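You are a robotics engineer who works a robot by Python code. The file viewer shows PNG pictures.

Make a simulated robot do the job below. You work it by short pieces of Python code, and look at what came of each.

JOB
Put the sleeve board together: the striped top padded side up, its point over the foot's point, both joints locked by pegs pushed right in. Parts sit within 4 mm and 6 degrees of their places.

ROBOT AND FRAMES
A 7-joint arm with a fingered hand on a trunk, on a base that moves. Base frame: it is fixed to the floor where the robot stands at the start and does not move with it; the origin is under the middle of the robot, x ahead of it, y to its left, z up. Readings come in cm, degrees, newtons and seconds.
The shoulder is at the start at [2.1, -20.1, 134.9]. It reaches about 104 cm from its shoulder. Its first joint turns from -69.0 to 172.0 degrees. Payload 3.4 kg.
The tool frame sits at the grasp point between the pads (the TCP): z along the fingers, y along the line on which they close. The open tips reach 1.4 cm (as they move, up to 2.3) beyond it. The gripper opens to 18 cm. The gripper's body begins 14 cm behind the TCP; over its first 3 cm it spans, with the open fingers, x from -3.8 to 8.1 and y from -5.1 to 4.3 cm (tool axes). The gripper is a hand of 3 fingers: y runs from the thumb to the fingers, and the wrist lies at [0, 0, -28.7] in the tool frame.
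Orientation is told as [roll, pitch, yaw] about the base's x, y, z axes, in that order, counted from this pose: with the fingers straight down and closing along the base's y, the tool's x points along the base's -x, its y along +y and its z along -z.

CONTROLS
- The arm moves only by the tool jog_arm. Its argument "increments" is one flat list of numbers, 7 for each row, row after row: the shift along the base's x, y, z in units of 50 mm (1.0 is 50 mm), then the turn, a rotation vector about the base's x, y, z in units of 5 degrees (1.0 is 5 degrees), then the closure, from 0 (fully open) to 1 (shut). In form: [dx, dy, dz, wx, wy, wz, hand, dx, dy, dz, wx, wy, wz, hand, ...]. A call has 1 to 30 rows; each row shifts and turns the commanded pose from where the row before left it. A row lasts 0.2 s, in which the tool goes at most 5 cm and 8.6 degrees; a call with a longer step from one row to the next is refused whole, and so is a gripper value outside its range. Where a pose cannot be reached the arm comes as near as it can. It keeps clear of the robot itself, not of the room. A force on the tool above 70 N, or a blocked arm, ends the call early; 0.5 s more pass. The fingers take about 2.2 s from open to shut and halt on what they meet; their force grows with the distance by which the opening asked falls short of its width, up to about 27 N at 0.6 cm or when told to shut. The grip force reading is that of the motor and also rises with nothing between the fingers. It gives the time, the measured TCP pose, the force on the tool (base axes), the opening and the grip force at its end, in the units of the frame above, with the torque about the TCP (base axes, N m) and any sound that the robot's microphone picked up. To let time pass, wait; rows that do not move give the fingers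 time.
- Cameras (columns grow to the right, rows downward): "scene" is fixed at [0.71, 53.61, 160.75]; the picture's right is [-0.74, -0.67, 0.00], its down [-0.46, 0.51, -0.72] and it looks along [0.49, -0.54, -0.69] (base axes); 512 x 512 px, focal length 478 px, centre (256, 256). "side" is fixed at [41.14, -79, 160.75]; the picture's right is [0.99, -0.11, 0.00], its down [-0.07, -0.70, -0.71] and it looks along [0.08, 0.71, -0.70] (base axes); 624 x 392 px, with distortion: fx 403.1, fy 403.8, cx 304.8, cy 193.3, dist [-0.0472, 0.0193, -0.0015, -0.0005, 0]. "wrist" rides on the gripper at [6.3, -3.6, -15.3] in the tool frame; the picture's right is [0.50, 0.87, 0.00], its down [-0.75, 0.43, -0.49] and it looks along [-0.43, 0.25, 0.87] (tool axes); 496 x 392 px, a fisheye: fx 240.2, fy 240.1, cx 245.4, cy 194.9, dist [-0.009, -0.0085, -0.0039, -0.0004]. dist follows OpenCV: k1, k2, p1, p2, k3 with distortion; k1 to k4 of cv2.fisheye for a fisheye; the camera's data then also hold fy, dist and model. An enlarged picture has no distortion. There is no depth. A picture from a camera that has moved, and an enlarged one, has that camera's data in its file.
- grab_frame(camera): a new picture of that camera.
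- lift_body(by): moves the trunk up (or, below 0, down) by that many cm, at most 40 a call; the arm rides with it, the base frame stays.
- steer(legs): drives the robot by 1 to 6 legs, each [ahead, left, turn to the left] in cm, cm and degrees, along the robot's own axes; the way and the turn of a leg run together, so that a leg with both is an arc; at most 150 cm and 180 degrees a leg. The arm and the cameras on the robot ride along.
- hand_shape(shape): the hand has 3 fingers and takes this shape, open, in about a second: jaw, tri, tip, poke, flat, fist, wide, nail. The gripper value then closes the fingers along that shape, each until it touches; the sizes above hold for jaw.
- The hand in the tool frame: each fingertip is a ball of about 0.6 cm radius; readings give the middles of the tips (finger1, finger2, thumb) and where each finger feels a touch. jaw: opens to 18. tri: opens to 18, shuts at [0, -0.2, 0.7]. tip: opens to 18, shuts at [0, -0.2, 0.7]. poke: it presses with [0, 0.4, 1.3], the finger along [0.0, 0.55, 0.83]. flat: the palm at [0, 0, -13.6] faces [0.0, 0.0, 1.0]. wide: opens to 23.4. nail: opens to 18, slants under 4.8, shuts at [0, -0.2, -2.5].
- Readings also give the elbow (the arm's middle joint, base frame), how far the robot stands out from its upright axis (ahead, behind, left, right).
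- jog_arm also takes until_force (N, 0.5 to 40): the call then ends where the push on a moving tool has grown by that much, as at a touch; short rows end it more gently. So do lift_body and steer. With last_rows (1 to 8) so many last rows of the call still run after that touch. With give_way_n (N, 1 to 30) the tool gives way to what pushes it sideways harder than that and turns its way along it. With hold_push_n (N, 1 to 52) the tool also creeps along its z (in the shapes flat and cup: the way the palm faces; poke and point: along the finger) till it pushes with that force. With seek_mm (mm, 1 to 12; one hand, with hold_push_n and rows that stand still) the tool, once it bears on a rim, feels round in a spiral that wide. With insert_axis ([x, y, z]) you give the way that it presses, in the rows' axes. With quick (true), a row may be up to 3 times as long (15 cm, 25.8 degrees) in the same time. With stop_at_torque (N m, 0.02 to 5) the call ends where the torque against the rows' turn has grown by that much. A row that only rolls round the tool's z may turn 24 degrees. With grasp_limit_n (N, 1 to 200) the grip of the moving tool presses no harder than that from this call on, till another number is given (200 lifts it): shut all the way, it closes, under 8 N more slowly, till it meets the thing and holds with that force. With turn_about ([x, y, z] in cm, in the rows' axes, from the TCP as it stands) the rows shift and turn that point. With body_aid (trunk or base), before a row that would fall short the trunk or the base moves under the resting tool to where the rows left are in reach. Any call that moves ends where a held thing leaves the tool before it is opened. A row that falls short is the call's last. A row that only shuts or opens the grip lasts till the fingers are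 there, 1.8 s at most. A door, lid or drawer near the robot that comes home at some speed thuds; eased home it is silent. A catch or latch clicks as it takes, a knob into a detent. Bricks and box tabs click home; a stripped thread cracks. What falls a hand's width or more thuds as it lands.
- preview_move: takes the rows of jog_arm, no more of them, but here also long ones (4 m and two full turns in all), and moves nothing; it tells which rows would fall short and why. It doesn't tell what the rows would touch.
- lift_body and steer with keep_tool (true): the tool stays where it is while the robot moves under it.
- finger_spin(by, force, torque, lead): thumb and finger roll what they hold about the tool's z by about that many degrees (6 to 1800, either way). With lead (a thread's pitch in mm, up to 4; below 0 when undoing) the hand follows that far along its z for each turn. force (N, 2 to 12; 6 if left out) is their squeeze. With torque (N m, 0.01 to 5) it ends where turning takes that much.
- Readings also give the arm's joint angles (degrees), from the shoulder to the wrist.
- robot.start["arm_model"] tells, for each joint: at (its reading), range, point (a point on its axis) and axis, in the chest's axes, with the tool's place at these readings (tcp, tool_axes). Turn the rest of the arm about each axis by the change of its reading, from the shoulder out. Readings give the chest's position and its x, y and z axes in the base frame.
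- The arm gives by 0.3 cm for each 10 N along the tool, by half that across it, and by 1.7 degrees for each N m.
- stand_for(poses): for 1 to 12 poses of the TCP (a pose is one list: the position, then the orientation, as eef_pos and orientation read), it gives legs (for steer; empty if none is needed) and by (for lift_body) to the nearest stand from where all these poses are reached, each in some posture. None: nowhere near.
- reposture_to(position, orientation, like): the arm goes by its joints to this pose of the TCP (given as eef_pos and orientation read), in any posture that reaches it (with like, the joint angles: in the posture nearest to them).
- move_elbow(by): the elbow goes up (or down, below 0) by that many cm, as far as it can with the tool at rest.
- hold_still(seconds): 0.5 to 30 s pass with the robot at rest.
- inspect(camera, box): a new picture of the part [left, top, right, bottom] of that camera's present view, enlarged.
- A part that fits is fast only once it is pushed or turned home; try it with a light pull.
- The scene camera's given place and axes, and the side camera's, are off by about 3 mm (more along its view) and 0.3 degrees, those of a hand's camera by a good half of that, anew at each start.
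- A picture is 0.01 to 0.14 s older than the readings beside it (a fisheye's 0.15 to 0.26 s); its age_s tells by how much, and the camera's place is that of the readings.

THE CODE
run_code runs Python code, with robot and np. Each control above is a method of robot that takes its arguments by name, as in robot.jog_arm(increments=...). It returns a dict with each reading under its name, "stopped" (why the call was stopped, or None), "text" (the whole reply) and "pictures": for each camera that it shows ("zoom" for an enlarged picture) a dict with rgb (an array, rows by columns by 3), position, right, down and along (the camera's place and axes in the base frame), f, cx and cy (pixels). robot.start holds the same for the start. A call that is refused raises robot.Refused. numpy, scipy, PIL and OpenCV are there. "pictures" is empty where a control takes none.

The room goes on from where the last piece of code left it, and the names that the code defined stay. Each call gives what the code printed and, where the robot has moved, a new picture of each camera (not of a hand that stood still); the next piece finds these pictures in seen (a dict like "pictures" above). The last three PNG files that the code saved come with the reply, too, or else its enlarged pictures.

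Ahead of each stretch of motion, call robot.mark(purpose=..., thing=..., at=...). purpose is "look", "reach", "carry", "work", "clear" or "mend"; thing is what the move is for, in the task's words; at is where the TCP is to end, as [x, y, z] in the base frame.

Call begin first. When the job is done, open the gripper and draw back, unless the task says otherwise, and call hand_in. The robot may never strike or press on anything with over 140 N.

Request:
begin()

```text
The code runs in /workdir/runs/start0.
clock: 0.0
eef_pos: [35.7, -54.79, 108.91]
orientation: [0.0, 0.1, 0.1]
ft_force: [-0.8, 0.1, -0.3]
torque: [-0.03, 0.0, 0.01]
finger_gap: 18.01
finger_force: 0.0
shape: jaw
fingertips: [[8.32, 4.81, 0.76], [-8.32, 4.72, 0.74], [0.01, -9.62, 0.69]]
joint angles: [68.3, 99.9, -65.5, 121.6, 94.3, -90.7, -67.6]
elbow: [-0.95, -58.54, 137.53]
trunk travel left (down, up): [-45.4, 8.8]
robot x, y, heading: [0.06, -0.11, -0.1]
stands out: [45.1, 25.7, 23.6, 66.4]
chest position: [0.26, -0.89, 134.83]
chest axes: [[1.0, 0.0, -0.0053], [0.0, 1.0, 0.0063], [0.0053, -0.0063, 1.0]]
at 0 s; pictures: scene, wrist, side
```

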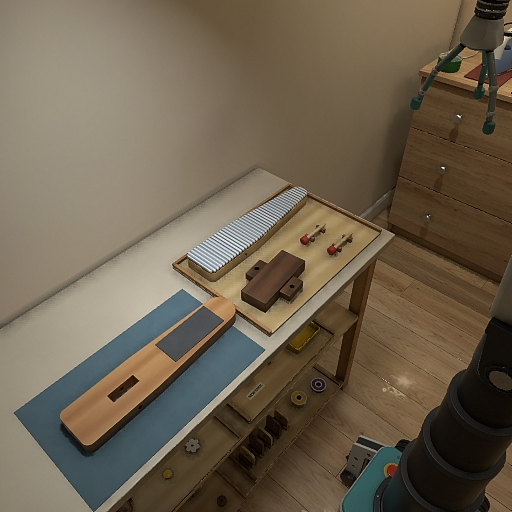

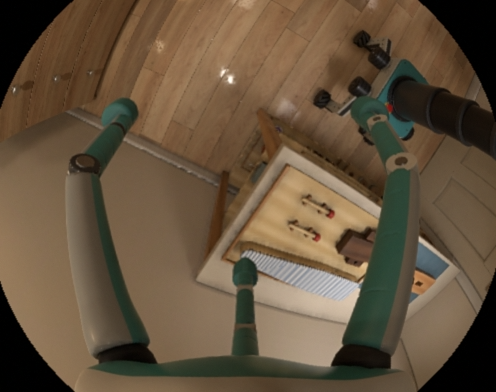

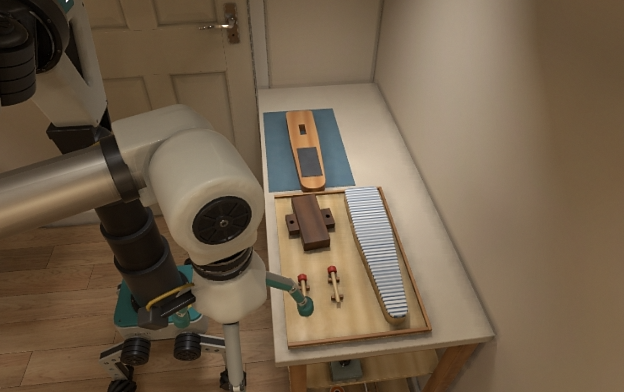

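```python
import os, json
from PIL import Image
print(robot.start.keys())
for k,v in robot.start['pictures'].items():
    print(k,{a:(b if a!='rgb' else b.shape) for a,b in v.items()})
print(robot.start['arm_model'])
def zoom(cam,box,name):
    r=robot.inspect(camera=cam,box=box)
    p=r['pictures']['zoom']
    Image.fromarray(p['rgb']).save(name+'.png')
    print(name,p['rgb'].shape,{a:b for a,b in p.items() if a!='rgb'})
    return p
Z={}
Z['s1']=zoom('scene',[225,225,325,325],'s1')
Z['s2']=zoom('scene',[280,195,370,285],'s2')
Z['s3']=zoom('scene',[50,280,250,480],'s3')
```

```text
dict_keys(['stopped', 'text', 'clock', 'eef_pos', 'orientation', 'ft_force', 'torque', 'finger_gap', 'finger_force', 'shape', 'fingertips', 'joint angles', 'elbow', 'trunk travel left (down, up)', 'robot x, y, heading', 'stands out', 'chest position', 'chest axes', 'pictures', 'arm_model'])
scene {'position': array([  0.71,  53.61, 160.75]), 'right': array([-0.7413, -0.6712,  0.    ]), 'down': array([-0.4626,  0.5109, -0.7245]), 'along': array([ 0.4863, -0.5371, -0.6892]), 'f': 478.5, 'cx': 256.0, 'cy': 256.0, 'age_s': 0.039, 'rgb': (512, 512, 3)}
wrist {'position': array([ 29.74, -58.58, 124.29]), 'right': array([-5.019e-01,  8.649e-01, -2.000e-04]), 'down': array([0.7536, 0.4374, 0.4907]), 'along': array([ 0.4245,  0.2461, -0.8713]), 'f': 240.2, 'cx': 245.4, 'cy': 194.9, 'fy': 240.1, 'dist': array([-0.009 , -0.0085, -0.0039, -0.0004]), 'model': 'fisheye', 'age_s': 0.239, 'rgb': (392, 496, 3)}
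side {'position': array([ 41.14, -79.  , 160.75]), 'right': array([ 0.9943, -0.1068,  0.    ]), 'down': array([-0.0748, -0.6967, -0.7135]), 'along': array([ 0.0762,  0.7094, -0.7007]), 'f': 403.1, 'cx': 304.8, 'cy': 193.3, 'fy': 403.8, 'dist': array([-0.0472,  0.0193, -0.0015, -0.0005,  0.    ]), 'model': 'radial', 'age_s': 0.025, 'rgb': (392, 624, 3)}
{'at': [68.32, 99.94, -65.48, 121.58, 94.35, -90.68, -67.59], 'range': [[-66.0, 170.0], [-23.0, 147.0], [-147.0, 147.0], [2.0, 144.0], [-164.0, 164.0], [-115.0, 115.0], [-172.0, 172.0]], 'point': [[1.85, -11.75, 0.13], [1.85, -19.24, 0.18], [0.0, -30.61, 0.99], [-1.16, -57.63, 3.05], [10.57, -56.24, 3.47], [35.42, -53.14, 3.84], [35.45, -53.21, -1.66]], 'axis': [[0.0, -1.0, 0.0063], [-0.3684, -0.0059, -0.9297], [-0.1605, -0.9846, 0.0698], [-0.0449, 0.0779, 0.9959], [0.924, 0.3822, 0.0118], [0.382, -0.9241, 0.0134], [0.0051, -0.0124, -0.9999]], 'slides': [False, False, False, False, False, False, False], 'tcp': [35.57, -53.5, -24.88], 'tool_axes': [[-1.0, -0.001, -0.0051], [-0.0009, 0.9999, -0.0124], [0.0051, -0.0124, -0.9999]]}
s1 (512, 512, 3) {'position': array([  0.71,  53.61, 160.75]), 'right': array([-0.7413, -0.6712,  0.    ]), 'down': array([-0.4626,  0.5109, -0.7245]), 'along': array([ 0.4863, -0.5371, -0.6892]), 'f': 2450.0, 'cx': 158.7, 'cy': 158.7, 'age_s': 0.039}
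s2 (512, 512, 3) {'position': array([  0.71,  53.61, 160.75]), 'right': array([-0.7413, -0.6712,  0.    ]), 'down': array([-0.4626,  0.5109, -0.7245]), 'along': array([ 0.4863, -0.5371, -0.6892]), 'f': 2722.3, 'cx': -136.5, 'cy': 347.0, 'age_s': 0.039}
s3 (512, 512, 3) {'position': array([  0.71,  53.61, 160.75]), 'right': array([-0.7413, -0.6712,  0.    ]), 'down': array([-0.4626,  0.5109, -0.7245]), 'along': array([ 0.4863, -0.5371, -0.6892]), 'f': 1225.0, 'cx': 527.4, 'cy': -61.4, 'age_s': 0.039}
at 0 s; pictures: s1.png, s2.png, s3.png
```

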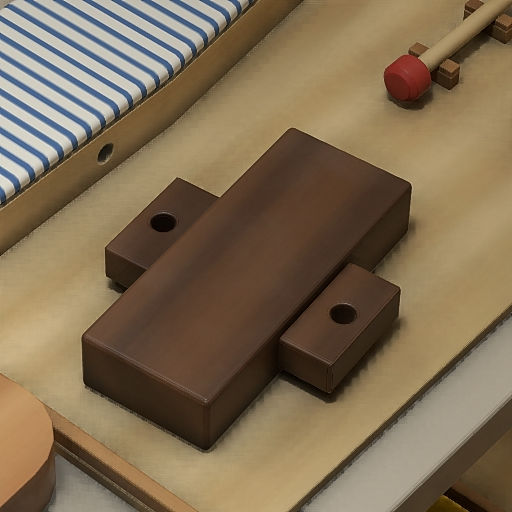

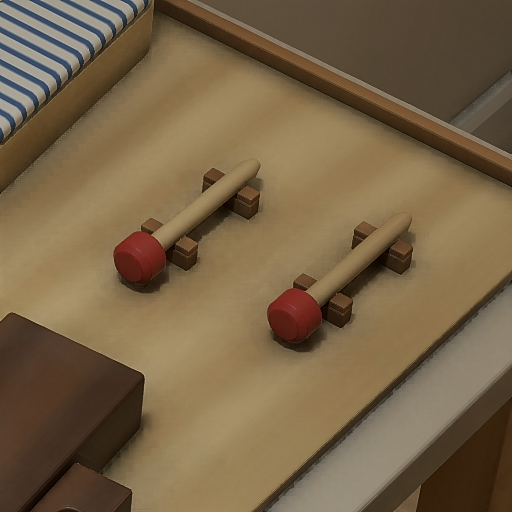

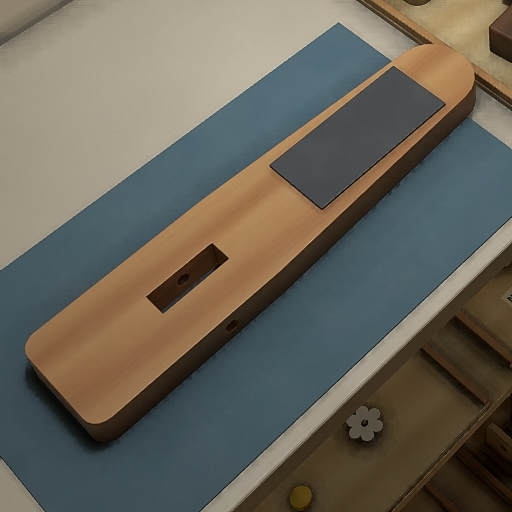

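```python
Z['d1']=zoom('side',[270,180,350,260],'d1')
Z['d2']=zoom('side',[285,250,355,320],'d2')
Z['d3']=zoom('side',[260,100,360,200],'d3')
```

```text
d1 (388, 624, 3) {'position': array([ 41.14, -79.  , 160.75]), 'right': array([ 0.9943, -0.1068,  0.    ]), 'down': array([-0.0748, -0.6967, -0.7135]), 'along': array([ 0.0762,  0.7094, -0.7007]), 'f': 1955.9, 'cx': 286.4, 'cy': 64.4, 'age_s': 0.025}
d2 (388, 624, 3) {'position': array([ 41.14, -79.  , 160.75]), 'right': array([ 0.9943, -0.1068,  0.    ]), 'down': array([-0.0748, -0.6967, -0.7135]), 'along': array([ 0.0762,  0.7094, -0.7007]), 'f': 2215.9, 'cx': 227.7, 'cy': -311.8, 'age_s': 0.025}
d3 (388, 624, 3) {'position': array([ 41.14, -79.  , 160.75]), 'right': array([ 0.9943, -0.1068,  0.    ]), 'down': array([-0.0748, -0.6967, -0.7135]), 'along': array([ 0.0762,  0.7094, -0.7007]), 'f': 1565.3, 'cx': 291.5, 'cy': 362.4, 'age_s': 0.025}
at 0 s; pictures: d1.png, d2.png, d3.png
```

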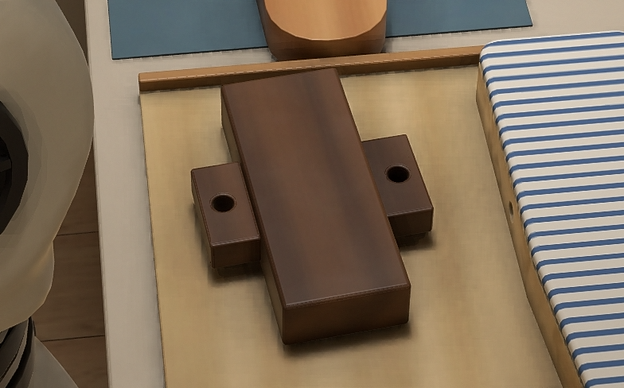

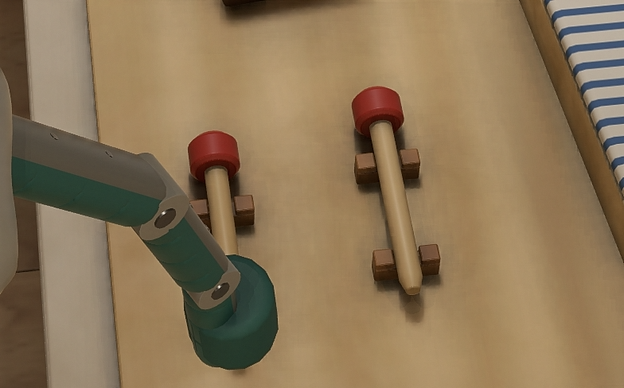

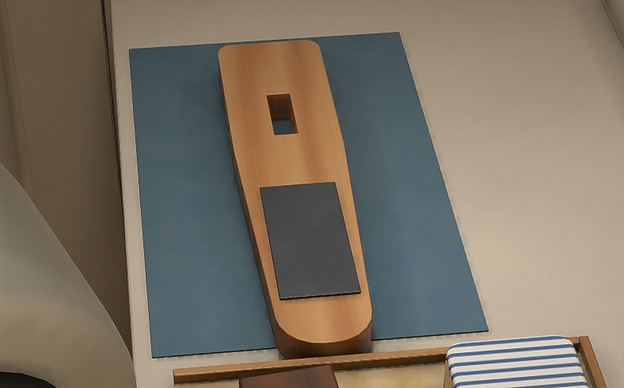

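```python
Z['d4']=zoom('side',[300,180,450,340],'d4')
Z['s4']=zoom('scene',[175,165,315,305],'s4')
Z['s5']=zoom('scene',[85,350,170,435],'s5')
```

```text
d4 (388, 624, 3) {'position': array([ 41.14, -79.  , 160.75]), 'right': array([ 0.9943, -0.1068,  0.    ]), 'down': array([-0.0748, -0.6967, -0.7135]), 'along': array([ 0.0762,  0.7094, -0.7007]), 'f': 967.7, 'cx': 141.1, 'cy': 31.8, 'age_s': 0.025}
s4 (512, 512, 3) {'position': array([  0.71,  53.61, 160.75]), 'right': array([-0.7413, -0.6712,  0.    ]), 'down': array([-0.4626,  0.5109, -0.7245]), 'along': array([ 0.4863, -0.5371, -0.6892]), 'f': 1750.0, 'cx': 296.2, 'cy': 332.8, 'age_s': 0.039}
s5 (512, 512, 3) {'position': array([  0.71,  53.61, 160.75]), 'right': array([-0.7413, -0.6712,  0.    ]), 'down': array([-0.4626,  0.5109, -0.7245]), 'along': array([ 0.4863, -0.5371, -0.6892]), 'f': 2882.4, 'cx': 1030.0, 'cy': -566.2, 'age_s': 0.039}
at 0 s; pictures: d4.png, s4.png, s5.png
```

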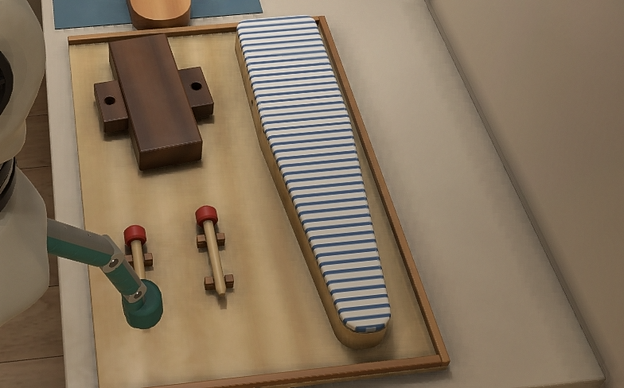

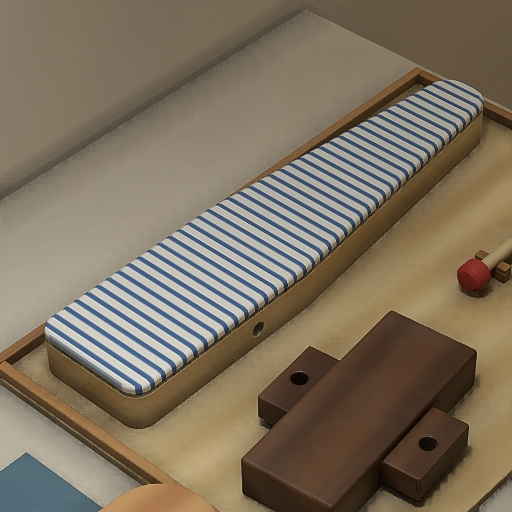

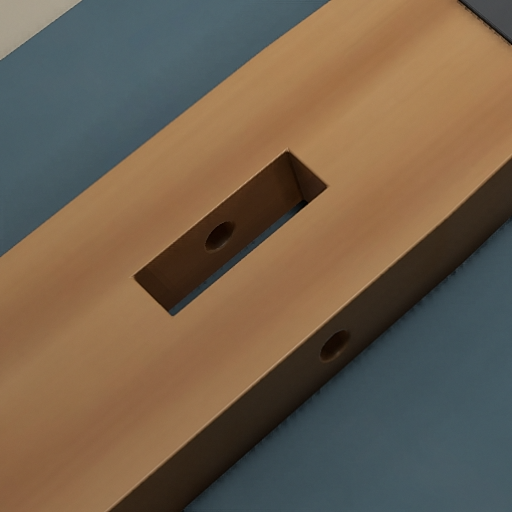

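```python
import cv2
from scipy.spatial.transform import Rotation as Rot
np.set_printoptions(precision=2,suppress=True,linewidth=150)
def ray(p,uv):
    u,v=uv
    fx=p['f']; fy=p.get('fy',fx)
    if p.get('model')=='fisheye':
        K=np.array([[fx,0,p['cx']],[0,fy,p['cy']],[0,0,1]])
        xy=cv2.fisheye.undistortPoints(np.array([[[u,v]]],float),K,np.array(p['dist'],float))[0,0]
    elif p.get('model')=='radial':
        K=np.array([[fx,0,p['cx']],[0,fy,p['cy']],[0,0,1]])
        xy=cv2.undistortPoints(np.array([[[u,v]]],float),K,np.array(p['dist'],float))[0,0]
    else:
        xy=((u-p['cx'])/fx,(v-p['cy'])/fy)
    d=np.array(p['along'])+xy[0]*np.array(p['right'])+xy[1]*np.array(p['down'])
    return np.array(p['position'],float),d/np.linalg.norm(d)
def tri(*obs):
    A=np.zeros((3,3));b=np.zeros(3);rs=[ray(p,uv) for p,uv in obs]
    for o,d in rs:
        M=np.eye(3)-np.outer(d,d);A+=M;b+=M@o
    X=np.linalg.solve(A,b)
    e=[np.linalg.norm(np.cross(X-o,d)) for o,d in rs]
    return X,np.array(e)
def onz(p,uv,z):
    o,d=ray(p,uv);return o+d*(z-o[2])/d[2]
def proj(p,X):
    X=np.atleast_2d(np.array(X,float))-p['position']
    c=np.stack([X@p['right'],X@p['down'],X@p['along']],1)
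    fx=p['f']; fy=p.get('fy',fx)
    K=np.array([[fx,0,p['cx']],[0,fy,p['cy']],[0,0,1]])
    if p.get('model')=='fisheye':
        return cv2.fisheye.projectPoints(c[None],np.zeros(3),np.zeros(3),K,np.array(p['dist'],float))[0][0]
    if p.get('model')=='radial':
        return cv2.projectPoints(c,np.zeros(3),np.zeros(3),K,np.array(p['dist'],float))[0][:,0]
    return np.stack([c[:,0]/c[:,2]*fx+p['cx'],c[:,1]/c[:,2]*fy+p['cy']],1)
L=[('post -y+x','s1',(292,127),'d1',(410,286)),('post -y-x','s1',(411,183),'d1',(284,306)),('post +y-x','s1',(207,404),'d1',(221,86)),('post +y+x','s1',(82,337),'d1',(336,68)),
('hole -x','s1',(343,313),'d1',(223,203)),('hole +x','s1',(163,222),'d1',(398,174)),
('ten -x -y','s1',(400,287),'d1',(210,246)),('ten -x +y','s1',(331,366),'d1',(191,169)),('ten +x -y','s1',(178,177),'d1',(433,207)),('ten +x +y','s1',(105,246),'d1',(406,134)),
('post bottom -y-x','s1',(409,231),'d1',(283,344)),
('mort -y+x','s5',(289,150),'d3',(297,133)),('mort -y-x','s5',(328,187),'d3',(274,135)),('mort +y-x','s5',(173,316),'d3',(267,95)),('mort +y+x','s5',(133,277),'d3',(290,94)),
('pad -y+x','s3',(394,66),'d3',(360,292)),('pad -y-x','s3',(445,104),'d3',(280,298)),('pad +y-x','s3',(323,207),'d3',(260,187)),('pad +y+x','s3',(270,166),'d3',(335,182)),
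('top hole','s1',(105,154),'d1',(512,208)),
('peg1 tip','s2',(257,163),'d2',(414,291)),
('mat +y+x','s3',(339,23),'d3',(489,331)),
]
for n,a,ua,b,ub in L:
    print(n,*tri((Z[a],ua),(Z[b],ub)))
```

```text
post -y+x [ 54.37 -14.98  80.39] [0.21 0.21]
post -y-x [ 47.64 -15.67  80.49] [0.2 0.2]
post +y-x [45.78  0.93 80.35] [0.16 0.16]
post +y+x [52.54  1.69 80.31] [0.21 0.21]
hole -x [45.14 -7.58 79.78] [0.18 0.18]
hole +x [55.04 -6.47 79.75] [0.18 0.18]
ten -x -y [ 44.2  -10.57  79.78] [0.16 0.16]
ten -x +y [43.57 -4.8  79.71] [0.19 0.19]
ten +x -y [56.55 -9.17 79.8 ] [0.22 0.22]
ten +x +y [55.96 -3.49 79.78] [0.17 0.17]
post bottom -y-x [ 47.55 -15.72  77.33] [0.23 0.23]
mort -y+x [53.38 31.42 79.51] [0.13 0.13]
mort -y-x [51.37 31.41 79.47] [0.13 0.13]
mort +y-x [51.32 37.46 79.44] [0.15 0.15]
mort +y+x [53.4  37.49 79.38] [0.14 0.14]
pad -y+x [55.9  10.07 79.73] [0.17 0.17]
pad -y-x [49.67 10.07 79.71] [0.17 0.17]
pad +y-x [49.41 23.76 79.87] [0.16 0.16]
pad +y+x [55.7  23.97 79.66] [0.2 0.2]
top hole [61.07 -8.82 78.73] [0.27 0.27]
peg1 tip [ 53.68 -32.21  78.59] [0.27 0.27]
mat +y+x [65.89  8.09 76.37] [0.23 0.23]
at 0 s; pictures: none, as the robot has not moved
```

```python
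Z['h1']=zoom('scene',[372,0,512,140],'h1')
Z['h2']=zoom('side',[150,230,330,392],'h2')
Z['h3']=zoom('wrist',[220,130,420,330],'h3')
S=robot.start
def Rof(o):
    return Rot.from_euler('xyz',o,degrees=True).as_matrix()@np.diag([-1,1,-1])
R=Rof(S['orientation']);tips=np.array(S['eef_pos'])+np.array(S['fingertips'])@R.T
print(tips)
for k in ['h1','h2']: print(proj(Z[k],tips))
```

```text
h1 (512, 512, 3) {'position': array([  0.71,  53.61, 160.75]), 'right': array([-0.74, -0.67,  0.  ]), 'down': array([-0.46,  0.51, -0.72]), 'along': array([ 0.49, -0.54, -0.69]), 'f': 1750.0, 'cx': -424.2, 'cy': 936.2, 'age_s': 0.039}
h2 (388, 624, 3) {'position': array([ 41.14, -79.  , 160.75]), 'right': array([ 0.99, -0.11,  0.  ]), 'down': array([-0.07, -0.7 , -0.71]), 'along': array([ 0.08,  0.71, -0.7 ]), 'f': 946.4, 'cx': 466.7, 'cy': -86.1, 'age_s': 0.025}
h3 (496, 496, 3) {'position': array([ 29.74, -58.58, 124.29]), 'right': array([-0.5 ,  0.86, -0.  ]), 'down': array([0.75, 0.44, 0.49]), 'along': array([ 0.42,  0.25, -0.87]), 'f': 416.2, 'cx': 49.6, 'cy': 147.2, 'age_s': 0.239}
[[ 27.37 -49.99 108.16]
 [ 44.01 -50.06 108.16]
 [ 35.71 -64.41 108.22]]
[[406.57 482.79]
 [156.35 395.81]
 [375.28 359.51]]
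[[184.85 221.82]
 [462.8  195.59]
 [325.75 475.17]]
at 0 s; pictures: h1.png, h2.png, h3.png
```

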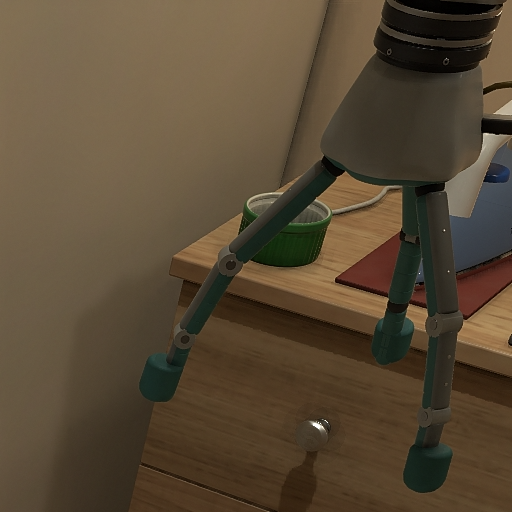

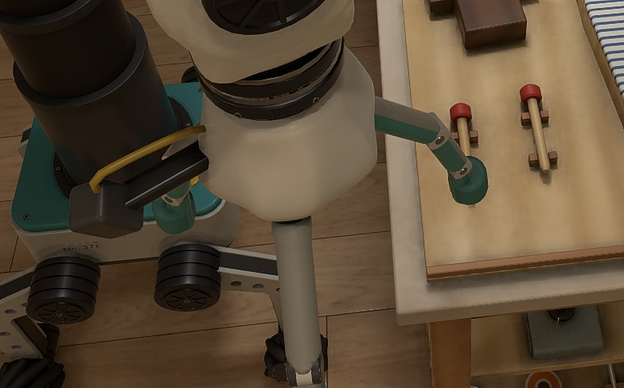

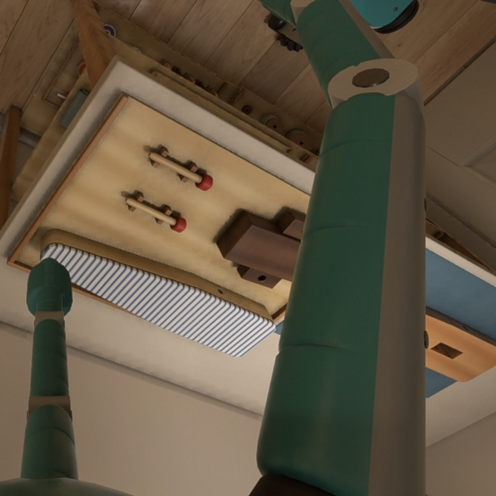

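```python
def zq(cam,box):
    return robot.inspect(camera=cam,box=[int(b) for b in box])['pictures']['zoom']
def zat(cam,X,half,base=None):
    p=(base or CUR)[cam]
    u,v=proj(p,X)[0]
    H,W=p['rgb'].shape[:2]
    hx=half; hy=half if cam!='side' else half*392/624
    u=min(max(u,hx),W-hx); v=min(max(v,hy),H-hy)
    return zq(cam,[round(u-hx),round(v-hy),round(u+hx),round(v+hy)])
CUR=robot.start['pictures']
def save(p,name,scale=1,gamma=1.0):
    im=p['rgb'] if isinstance(p,dict) else p
    if gamma!=1: im=(255*(im/255.)**gamma).astype(np.uint8)
    if scale!=1: im=cv2.resize(im,None,fx=scale,fy=scale,interpolation=cv2.INTER_CUBIC)
    Image.fromarray(im).save(name+'.png')
Z['a1']=zat('scene',[50,3,78.5],43); save(Z['a1'],'a1',2,0.75)
Z['a2']=zat('side',[50,-5,78.5],52); save(Z['a2'],'a2',2,0.75)
Z['a3']=zat('side',[52.4,34.4,79],52); save(Z['a3'],'a3',2,0.75)
for k in ['a1','a2','a3']: print(k,Z[k]['f'],Z[k]['cx'],Z[k]['cy'],Z[k]['rgb'].shape)
```

```text
a1 2848.9 321.5 -35.7 (512, 512, 3)
a2 2369.1 293.0 54.6 (388, 624, 3)
a3 2403.0 328.5 568.4 (388, 624, 3)
at 0 s; pictures: a1.png, a2.png, a3.png
```

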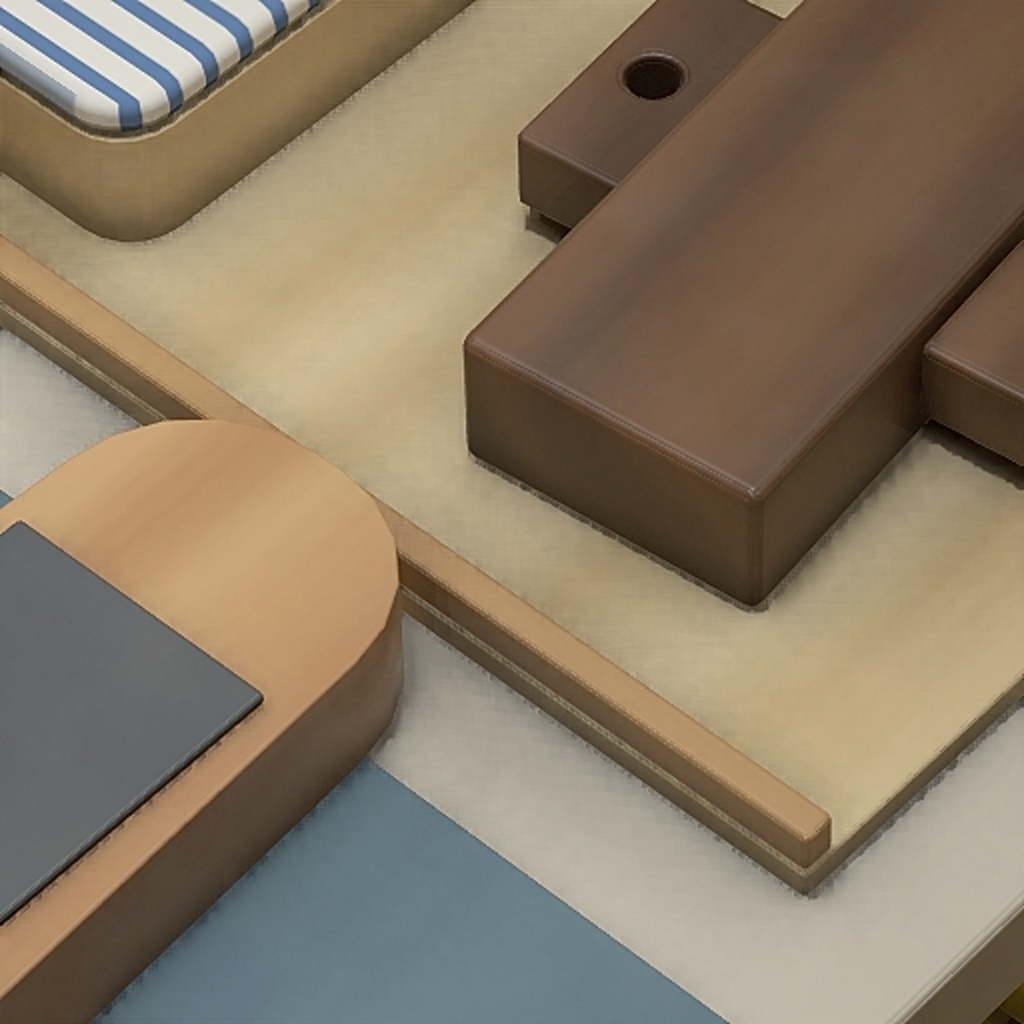

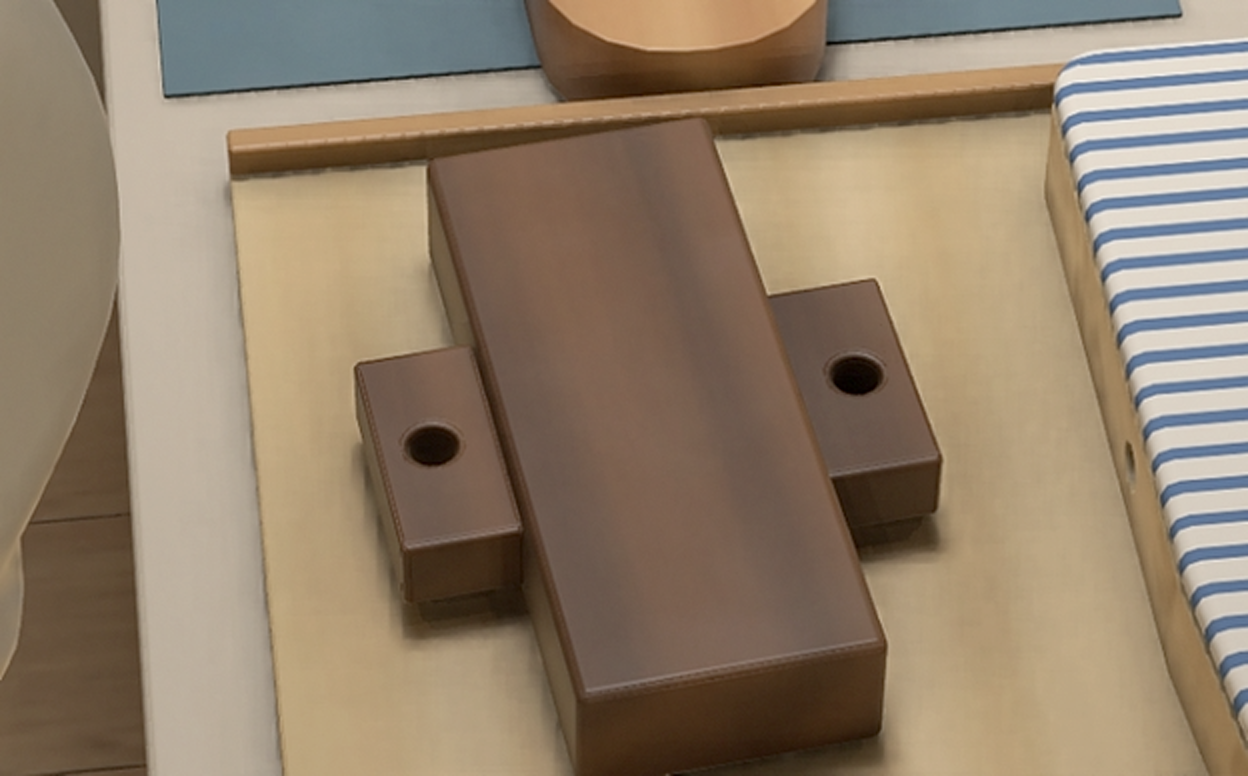

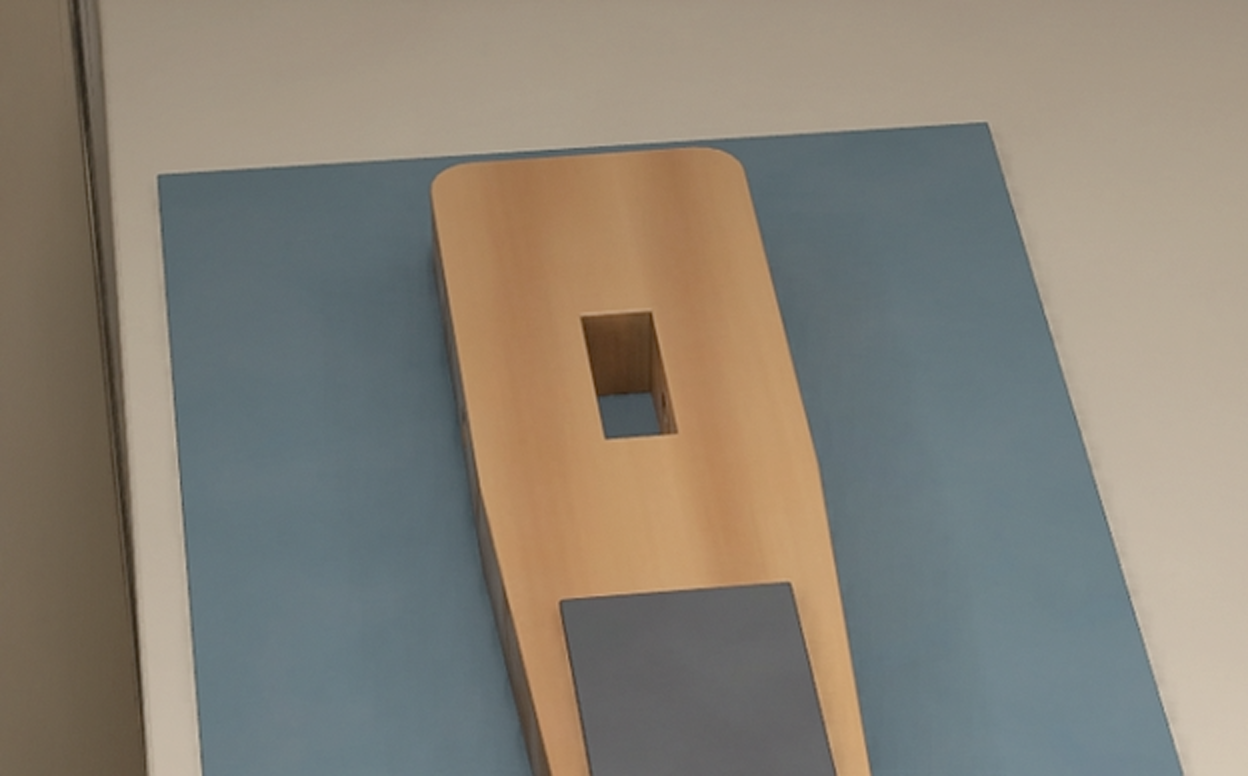

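```python
h=lambda *a:(a[0]/2,a[1]/2)
print('rim outer top',tri((Z['a1'],h(808,846)),(Z['a2'],h(228,131))))
print('rim inner top',tri((Z['a1'],h(831,820)),(Z['a2'],h(229,148))))
print('rim inner bot',tri((Z['a1'],h(831,847)),(Z['a2'],h(231,175))))
print('post',tri((Z['a1'],h(754,497)),(Z['a2'],h(430,160))),tri((Z['a1'],h(465,343)),(Z['a2'],h(706,118))))
print('hole',tri((Z['a1'],h(653,76)),(Z['a2'],h(856,373))))
for a,b in [((289,150),(677,433)),((328,187),(605,439)),((173,316),(581,317)),((133,277),(651,311))]:
    print('mort',tri((Z['s5'],a),(Z['a3'],h(*b))))
print('foot tip',onz(Z['a2'],h(690,50),79.47))
for uv in [(433,200),(482,490),(746,175),(819,462),(470,163),(710,148),(545,776),(868,776)]: print('foot',uv,onz(Z['a3'],h(*uv),79.45))
print('table edge',onz(Z['a2'],h(133,500),76.2),onz(Z['a3'],h(133,500),76.2))
Z['a4']=zat('scene',[51,-27,78.5],43); save(Z['a4'],'a4',2,0.75)
Z['a5']=zat('side',[51,-27,78.5],52); save(Z['a5'],'a5',2,0.75)
Z['a6']=zat('scene',[51,34.4,78.5],43); save(Z['a6'],'a6',2,0.6)
```

```text
rim outer top (array([41.04,  4.9 , 77.95]), array([0.21, 0.21]))
rim inner top (array([41.05,  4.23, 78.03]), array([0.18, 0.18]))
rim inner bot (array([41.06,  4.16, 77.15]), array([0.17, 0.17]))
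post (array([45.82,  0.93, 80.38]), array([0.17, 0.17])) (array([52.54,  1.68, 80.31]), array([0.21, 0.21]))
hole (array([55.03, -6.45, 79.78]), array([0.19, 0.19]))
mort (array([53.44, 31.41, 79.47]), array([0.16, 0.16]))
mort (array([51.4 , 31.4 , 79.44]), array([0.14, 0.14]))
mort (array([51.31, 37.46, 79.42]), array([0.13, 0.13]))
mort (array([53.36, 37.5 , 79.44]), array([0.14, 0.14]))
foot tip [52.77  5.1  79.47]
foot (433, 200) [47.57 44.07 79.45]
foot (482, 490) [47.87 29.51 79.45]
foot (746, 175) [57.11 44.4  79.45]
foot (819, 462) [57.42 29.8  79.45]
foot (470, 163) [48.84 45.95 79.45]
foot (710, 148) [56.19 45.99 79.45]
foot (545, 776) [48.51 17.01 79.45]
foot (868, 776) [56.9  16.1  79.45]
table edge [38.35 -5.29 76.2 ] [38.03 34.45 76.2 ]
at 0 s; pictures: a4.png, a5.png, a6.png
```

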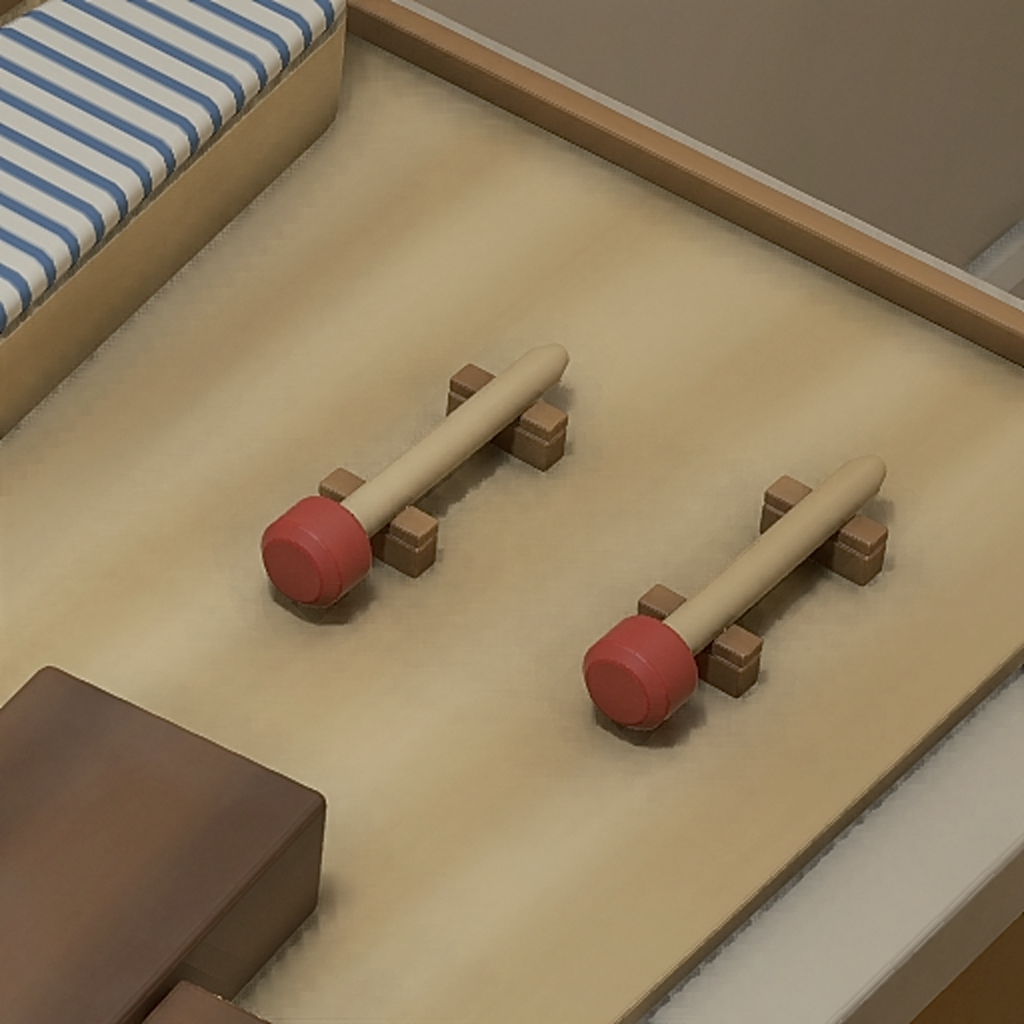

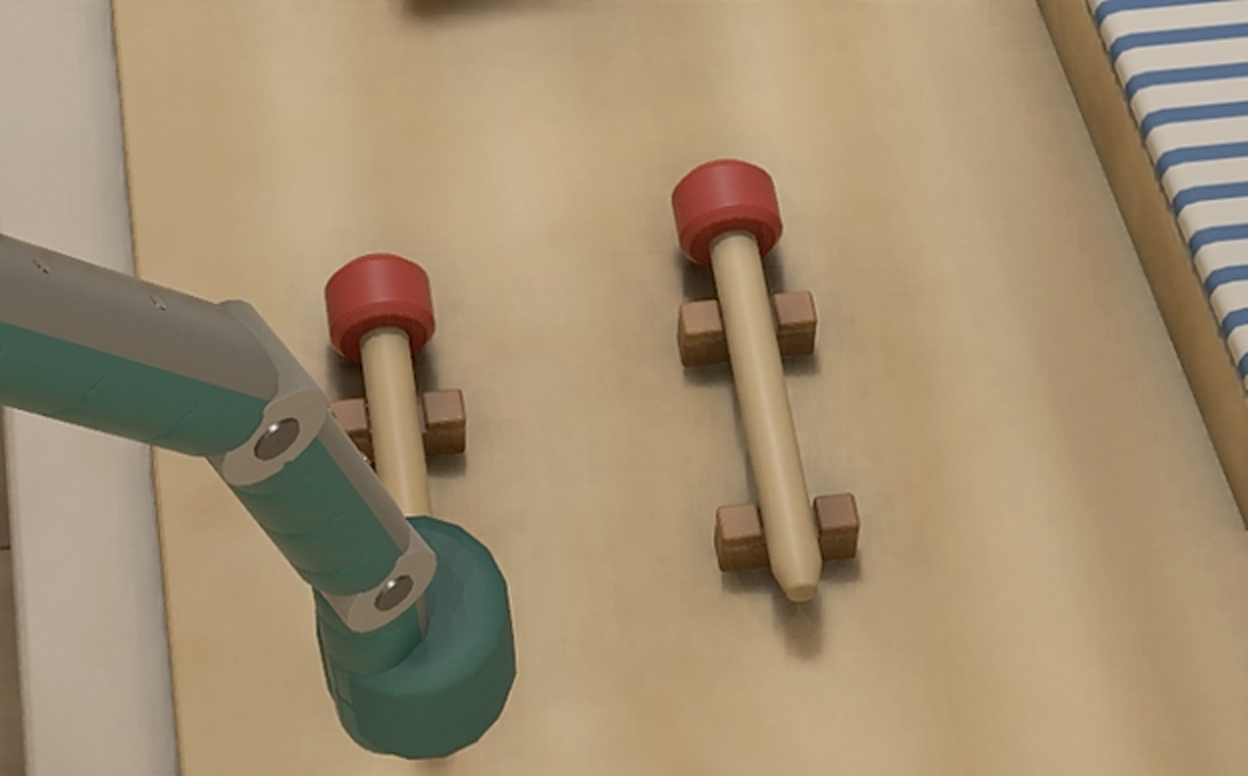

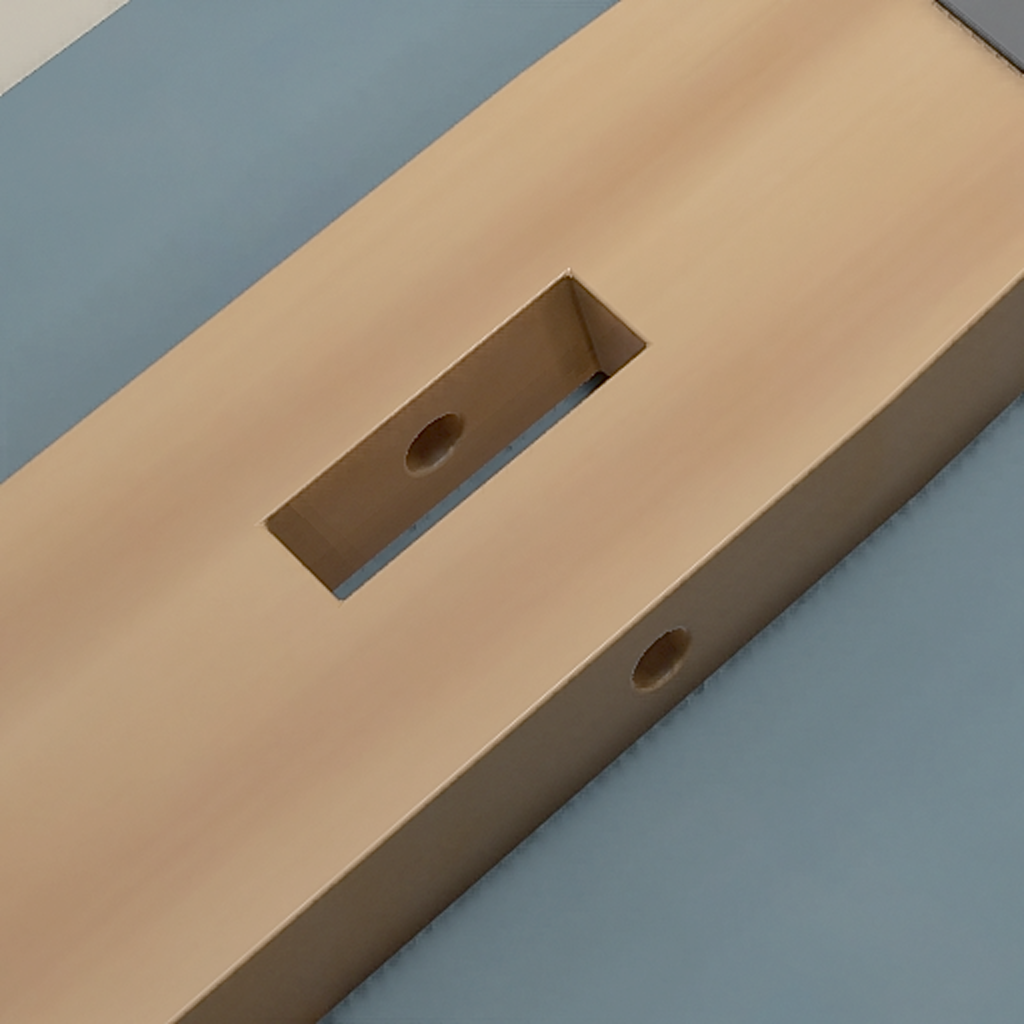

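```python
from scipy.optimize import least_squares
AM=robot.start['arm_model']
q0=np.array(AM['at']);PT=np.array(AM['point']);AX=np.array(AM['axis']);AX/=np.linalg.norm(AX,axis=1)[:,None];RG=np.array(AM['range'])
T0=np.array(AM['tcp']);R0=np.array(AM['tool_axes']).T
def fk(q):
    R=np.eye(3);t=np.zeros(3);pts=[]
    for i in range(7):
        pts.append(R@PT[i]+t)
        Ri=Rot.from_rotvec(AX[i]*np.radians(q[i]-q0[i])).as_matrix()
        t=t+R@(PT[i]-Ri@PT[i]);R=R@Ri
    return R@T0+t,R@R0,np.array(pts)
def Oof(R): return Rot.from_matrix(R@np.diag([-1,1,-1])).as_euler('xyz',degrees=True)
def ik(p,R,chest,qs,w=0.01):
    def f(q):
        a,B,_=fk(q)
        return np.r_[a+chest-p,30*Rot.from_matrix(B@R.T).as_rotvec(),w*(q-qs)]
    s=least_squares(f,np.clip(qs,RG[:,0]+1,RG[:,1]-1),bounds=(RG[:,0],RG[:,1]))
    return s.x,np.linalg.norm(s.fun[:6])
Rz=lambda a:Rot.from_euler('z',a,degrees=True).as_matrix()
Ry=lambda a:Rot.from_euler('y',a,degrees=True).as_matrix()
Rx=lambda a:Rot.from_euler('x',a,degrees=True).as_matrix()
Rd=lambda yaw:Rof([0,0,yaw])
RH=Ry(-90)@Rd(90)
print(RH,Oof(RH))
poses=[([45,-7.6,79.4],Rd(-83.6)),([51.7,34.4,88],RH),([53,-28,79],Rd(90)),([53,-28,79],Rd(-90)),([44,34.4,78.6],Rd(0)),([44,34.4,78.6],Rd(180)),([66,-14,79.5],Rd(90)),([52.4,29,89],Rd(90))]
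print(robot.stand_for(poses=[list(map(float,p))+list(map(float,Oof(R))) for p,R in poses])['text'])
for ch in [(0,0,134.8),(0,20,120),(0,30,120),(0,30,110),(-8,30,115)]:
    print('chest',ch)
    for p,R in poses:
        q,e=ik(np.array(p),R,np.array(ch),q0)
        print(p,q.round(0),round(e,2),(fk(q)[2][3]+ch).round(0))
```

```text
[[-0. -0.  1.]
 [-1.  0.  0.]
 [-0. -1. -0.]] [-90.   0.  90.]
legs: [[7.5, 7.5, 0.0]]
by: -10.0
chest (0, 0, 134.8)
[45, -7.6, 79.4] [ 38.  32. -70. 110.  46. -92.  62.] 0.04 [ 24. -37. 109.]
[51.7, 34.4, 88] [  27.  -23. -102.   38.  -57.  -80.  -59.] 2.96 [ 17.  -2. 104.]
[53, -28, 79] [  58.   51.  -88.   97.   66.  -70. -130.] 0.02 [ 25. -47. 121.]
[53, -28, 79] [ 45.  49. -70.  97.  60. -78.  46.] 0.04 [ 22. -46. 116.]
[44, 34.4, 78.6] [ 57. -23. -98.  57.  61. -76.  -5.] 1.82 [ 30.  -1. 116.]
[44, 34.4, 78.6] [  71.  -23. -116.   65.   76.  -64. -172.] 3.24 [ 34.  -2. 122.]
[66, -14, 79.5] [  66.   22.  -90.   65.   73.  -72. -135.] 0.06 [ 35. -31. 120.]
[52.4, 29, 89] [  72.  -20.  -94.   55.   75.  -82. -103.] 0.09 [ 35.  -3. 124.]
chest (0, 20, 120)
[45, -7.6, 79.4] [ 55.  65. -70. 125.  72. -88.  52.] 0.04 [ 18. -33. 110.]
[51.7, 34.4, 88] [  63.    0. -128.  100.  -23. -115.  -58.] 0.04 [ 35.   3. 101.]
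[53, -28, 79] [  64.   69.  -76.   95.   81.  -81. -155.] 0.03 [ 17. -34. 114.]
[53, -28, 79] [ 61.  69. -71.  95.  79. -82.  25.] 0.03 [ 17. -34. 113.]
[44, 34.4, 78.6] [ 65.   8. -85. 105.  66. -97.   4.] 0.03 [ 37.  -2. 104.]
[44, 34.4, 78.6] [  76.    9.  -96.  105.   75.  -86. -172.] 0.04 [ 39.  -2. 111.]
[66, -14, 79.5] [  73.   44.  -81.   75.   79.  -84. -149.] 0.05 [ 31. -24. 112.]
[52.4, 29, 89] [ 81.  14. -83. 100.  82. -96. -95.] 0.03 [ 40.  -5. 115.]
chest (0, 30, 120)
[45, -7.6, 79.4] [ 56.  75. -72. 120.  76. -82.  39.] 0.04 [ 13. -26. 114.]
[51.7, 34.4, 88] [  65.   14. -132.  110.  -30. -115.  -56.] 0.04 [ 35.   4. 102.]
[53, -28, 79] [  65.   70.  -75.   80.   83.  -80. -170.] 0.05 [ 17. -24. 114.]
[53, -28, 79] [ 62.  69. -71.  80.  82. -81.  10.] 0.02 [ 17. -24. 114.]
[44, 34.4, 78.6] [ 63.  22. -82. 116.  66. -98.   1.] 0.03 [ 35.  -1. 104.]
[44, 34.4, 78.6] [  88.   21. -108.  117.   79.  -74. -172.] 0.16 [ 39.  -1. 118.]
[66, -14, 79.5] [  73.   47.  -80.   65.   81.  -83. -162.] 0.07 [ 29. -15. 113.]
[52.4, 29, 89] [ 79.  28. -81. 109.  82. -96. -99.] 0.02 [ 37.  -4. 114.]
chest (0, 30, 110)
[45, -7.6, 79.4] [ 67.  77. -68. 123.  86. -92.  39.] 0.03 [ 13. -26. 107.]
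[51.7, 34.4, 88] [  67.   18. -120.  122.  -32. -115.  -71.] 0.04 [36.  1. 94.]
[53, -28, 79] [  72.   72.  -71.   84.   85.  -92. -169.] 0.05 [ 16. -25. 107.]
[53, -28, 79] [ 70.  72. -68.  84.  84. -92.  11.] 0.02 [ 16. -25. 107.]
[44, 34.4, 78.6] [  75.   23.  -80.  120.   80. -100.    5.] 0.03 [ 37.  -1. 101.]
[44, 34.4, 78.6] [ -66.  147.   62.  134.   91.  -58. -172.] 7.09 [ 33.  -8. 123.]
[66, -14, 79.5] [  81.   49.  -77.   69.   83.  -93. -161.] 0.07 [ 29. -16. 107.]
[52.4, 29, 89] [  87.   27.  -75.  108.   92. -103.  -98.] 0.02 [ 38.  -4. 109.]
chest (-8, 30, 115)
[45, -7.6, 79.4] [ 65.  65. -70. 107.  80. -90.  34.] 0.03 [ 11. -23. 108.]
[51.7, 34.4, 88] [  70.   18. -124.  109.  -27. -103.  -60.] 0.04 [ 28.   1. 101.]
[53, -28, 79] [  83.   60.  -91.   66.   89.  -81. -172.] 1.4 [ 16. -21. 113.]
[53, -28, 79] [ 73.  56. -72.  59.  80. -88.   2.] 0.04 [ 17. -19. 109.]
[44, 34.4, 78.6] [ 72.  20. -81. 104.  74. -96.  -8.] 0.03 [ 29.   1. 104.]
[44, 34.4, 78.6] [ 105.   15. -121.  112.   89.  -60. -172.] 3.72 [ 31.   3. 124.]
[66, -14, 79.5] [  84.   33.  -90.   40.   88.  -82. -172.] 1.69 [ 28.  -7. 112.]
[52.4, 29, 89] [  85.   21.  -79.   92.   86.  -99. -111.] 0.03 [ 31.  -0. 113.]
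at 0 s; pictures: scene, wrist, side
```

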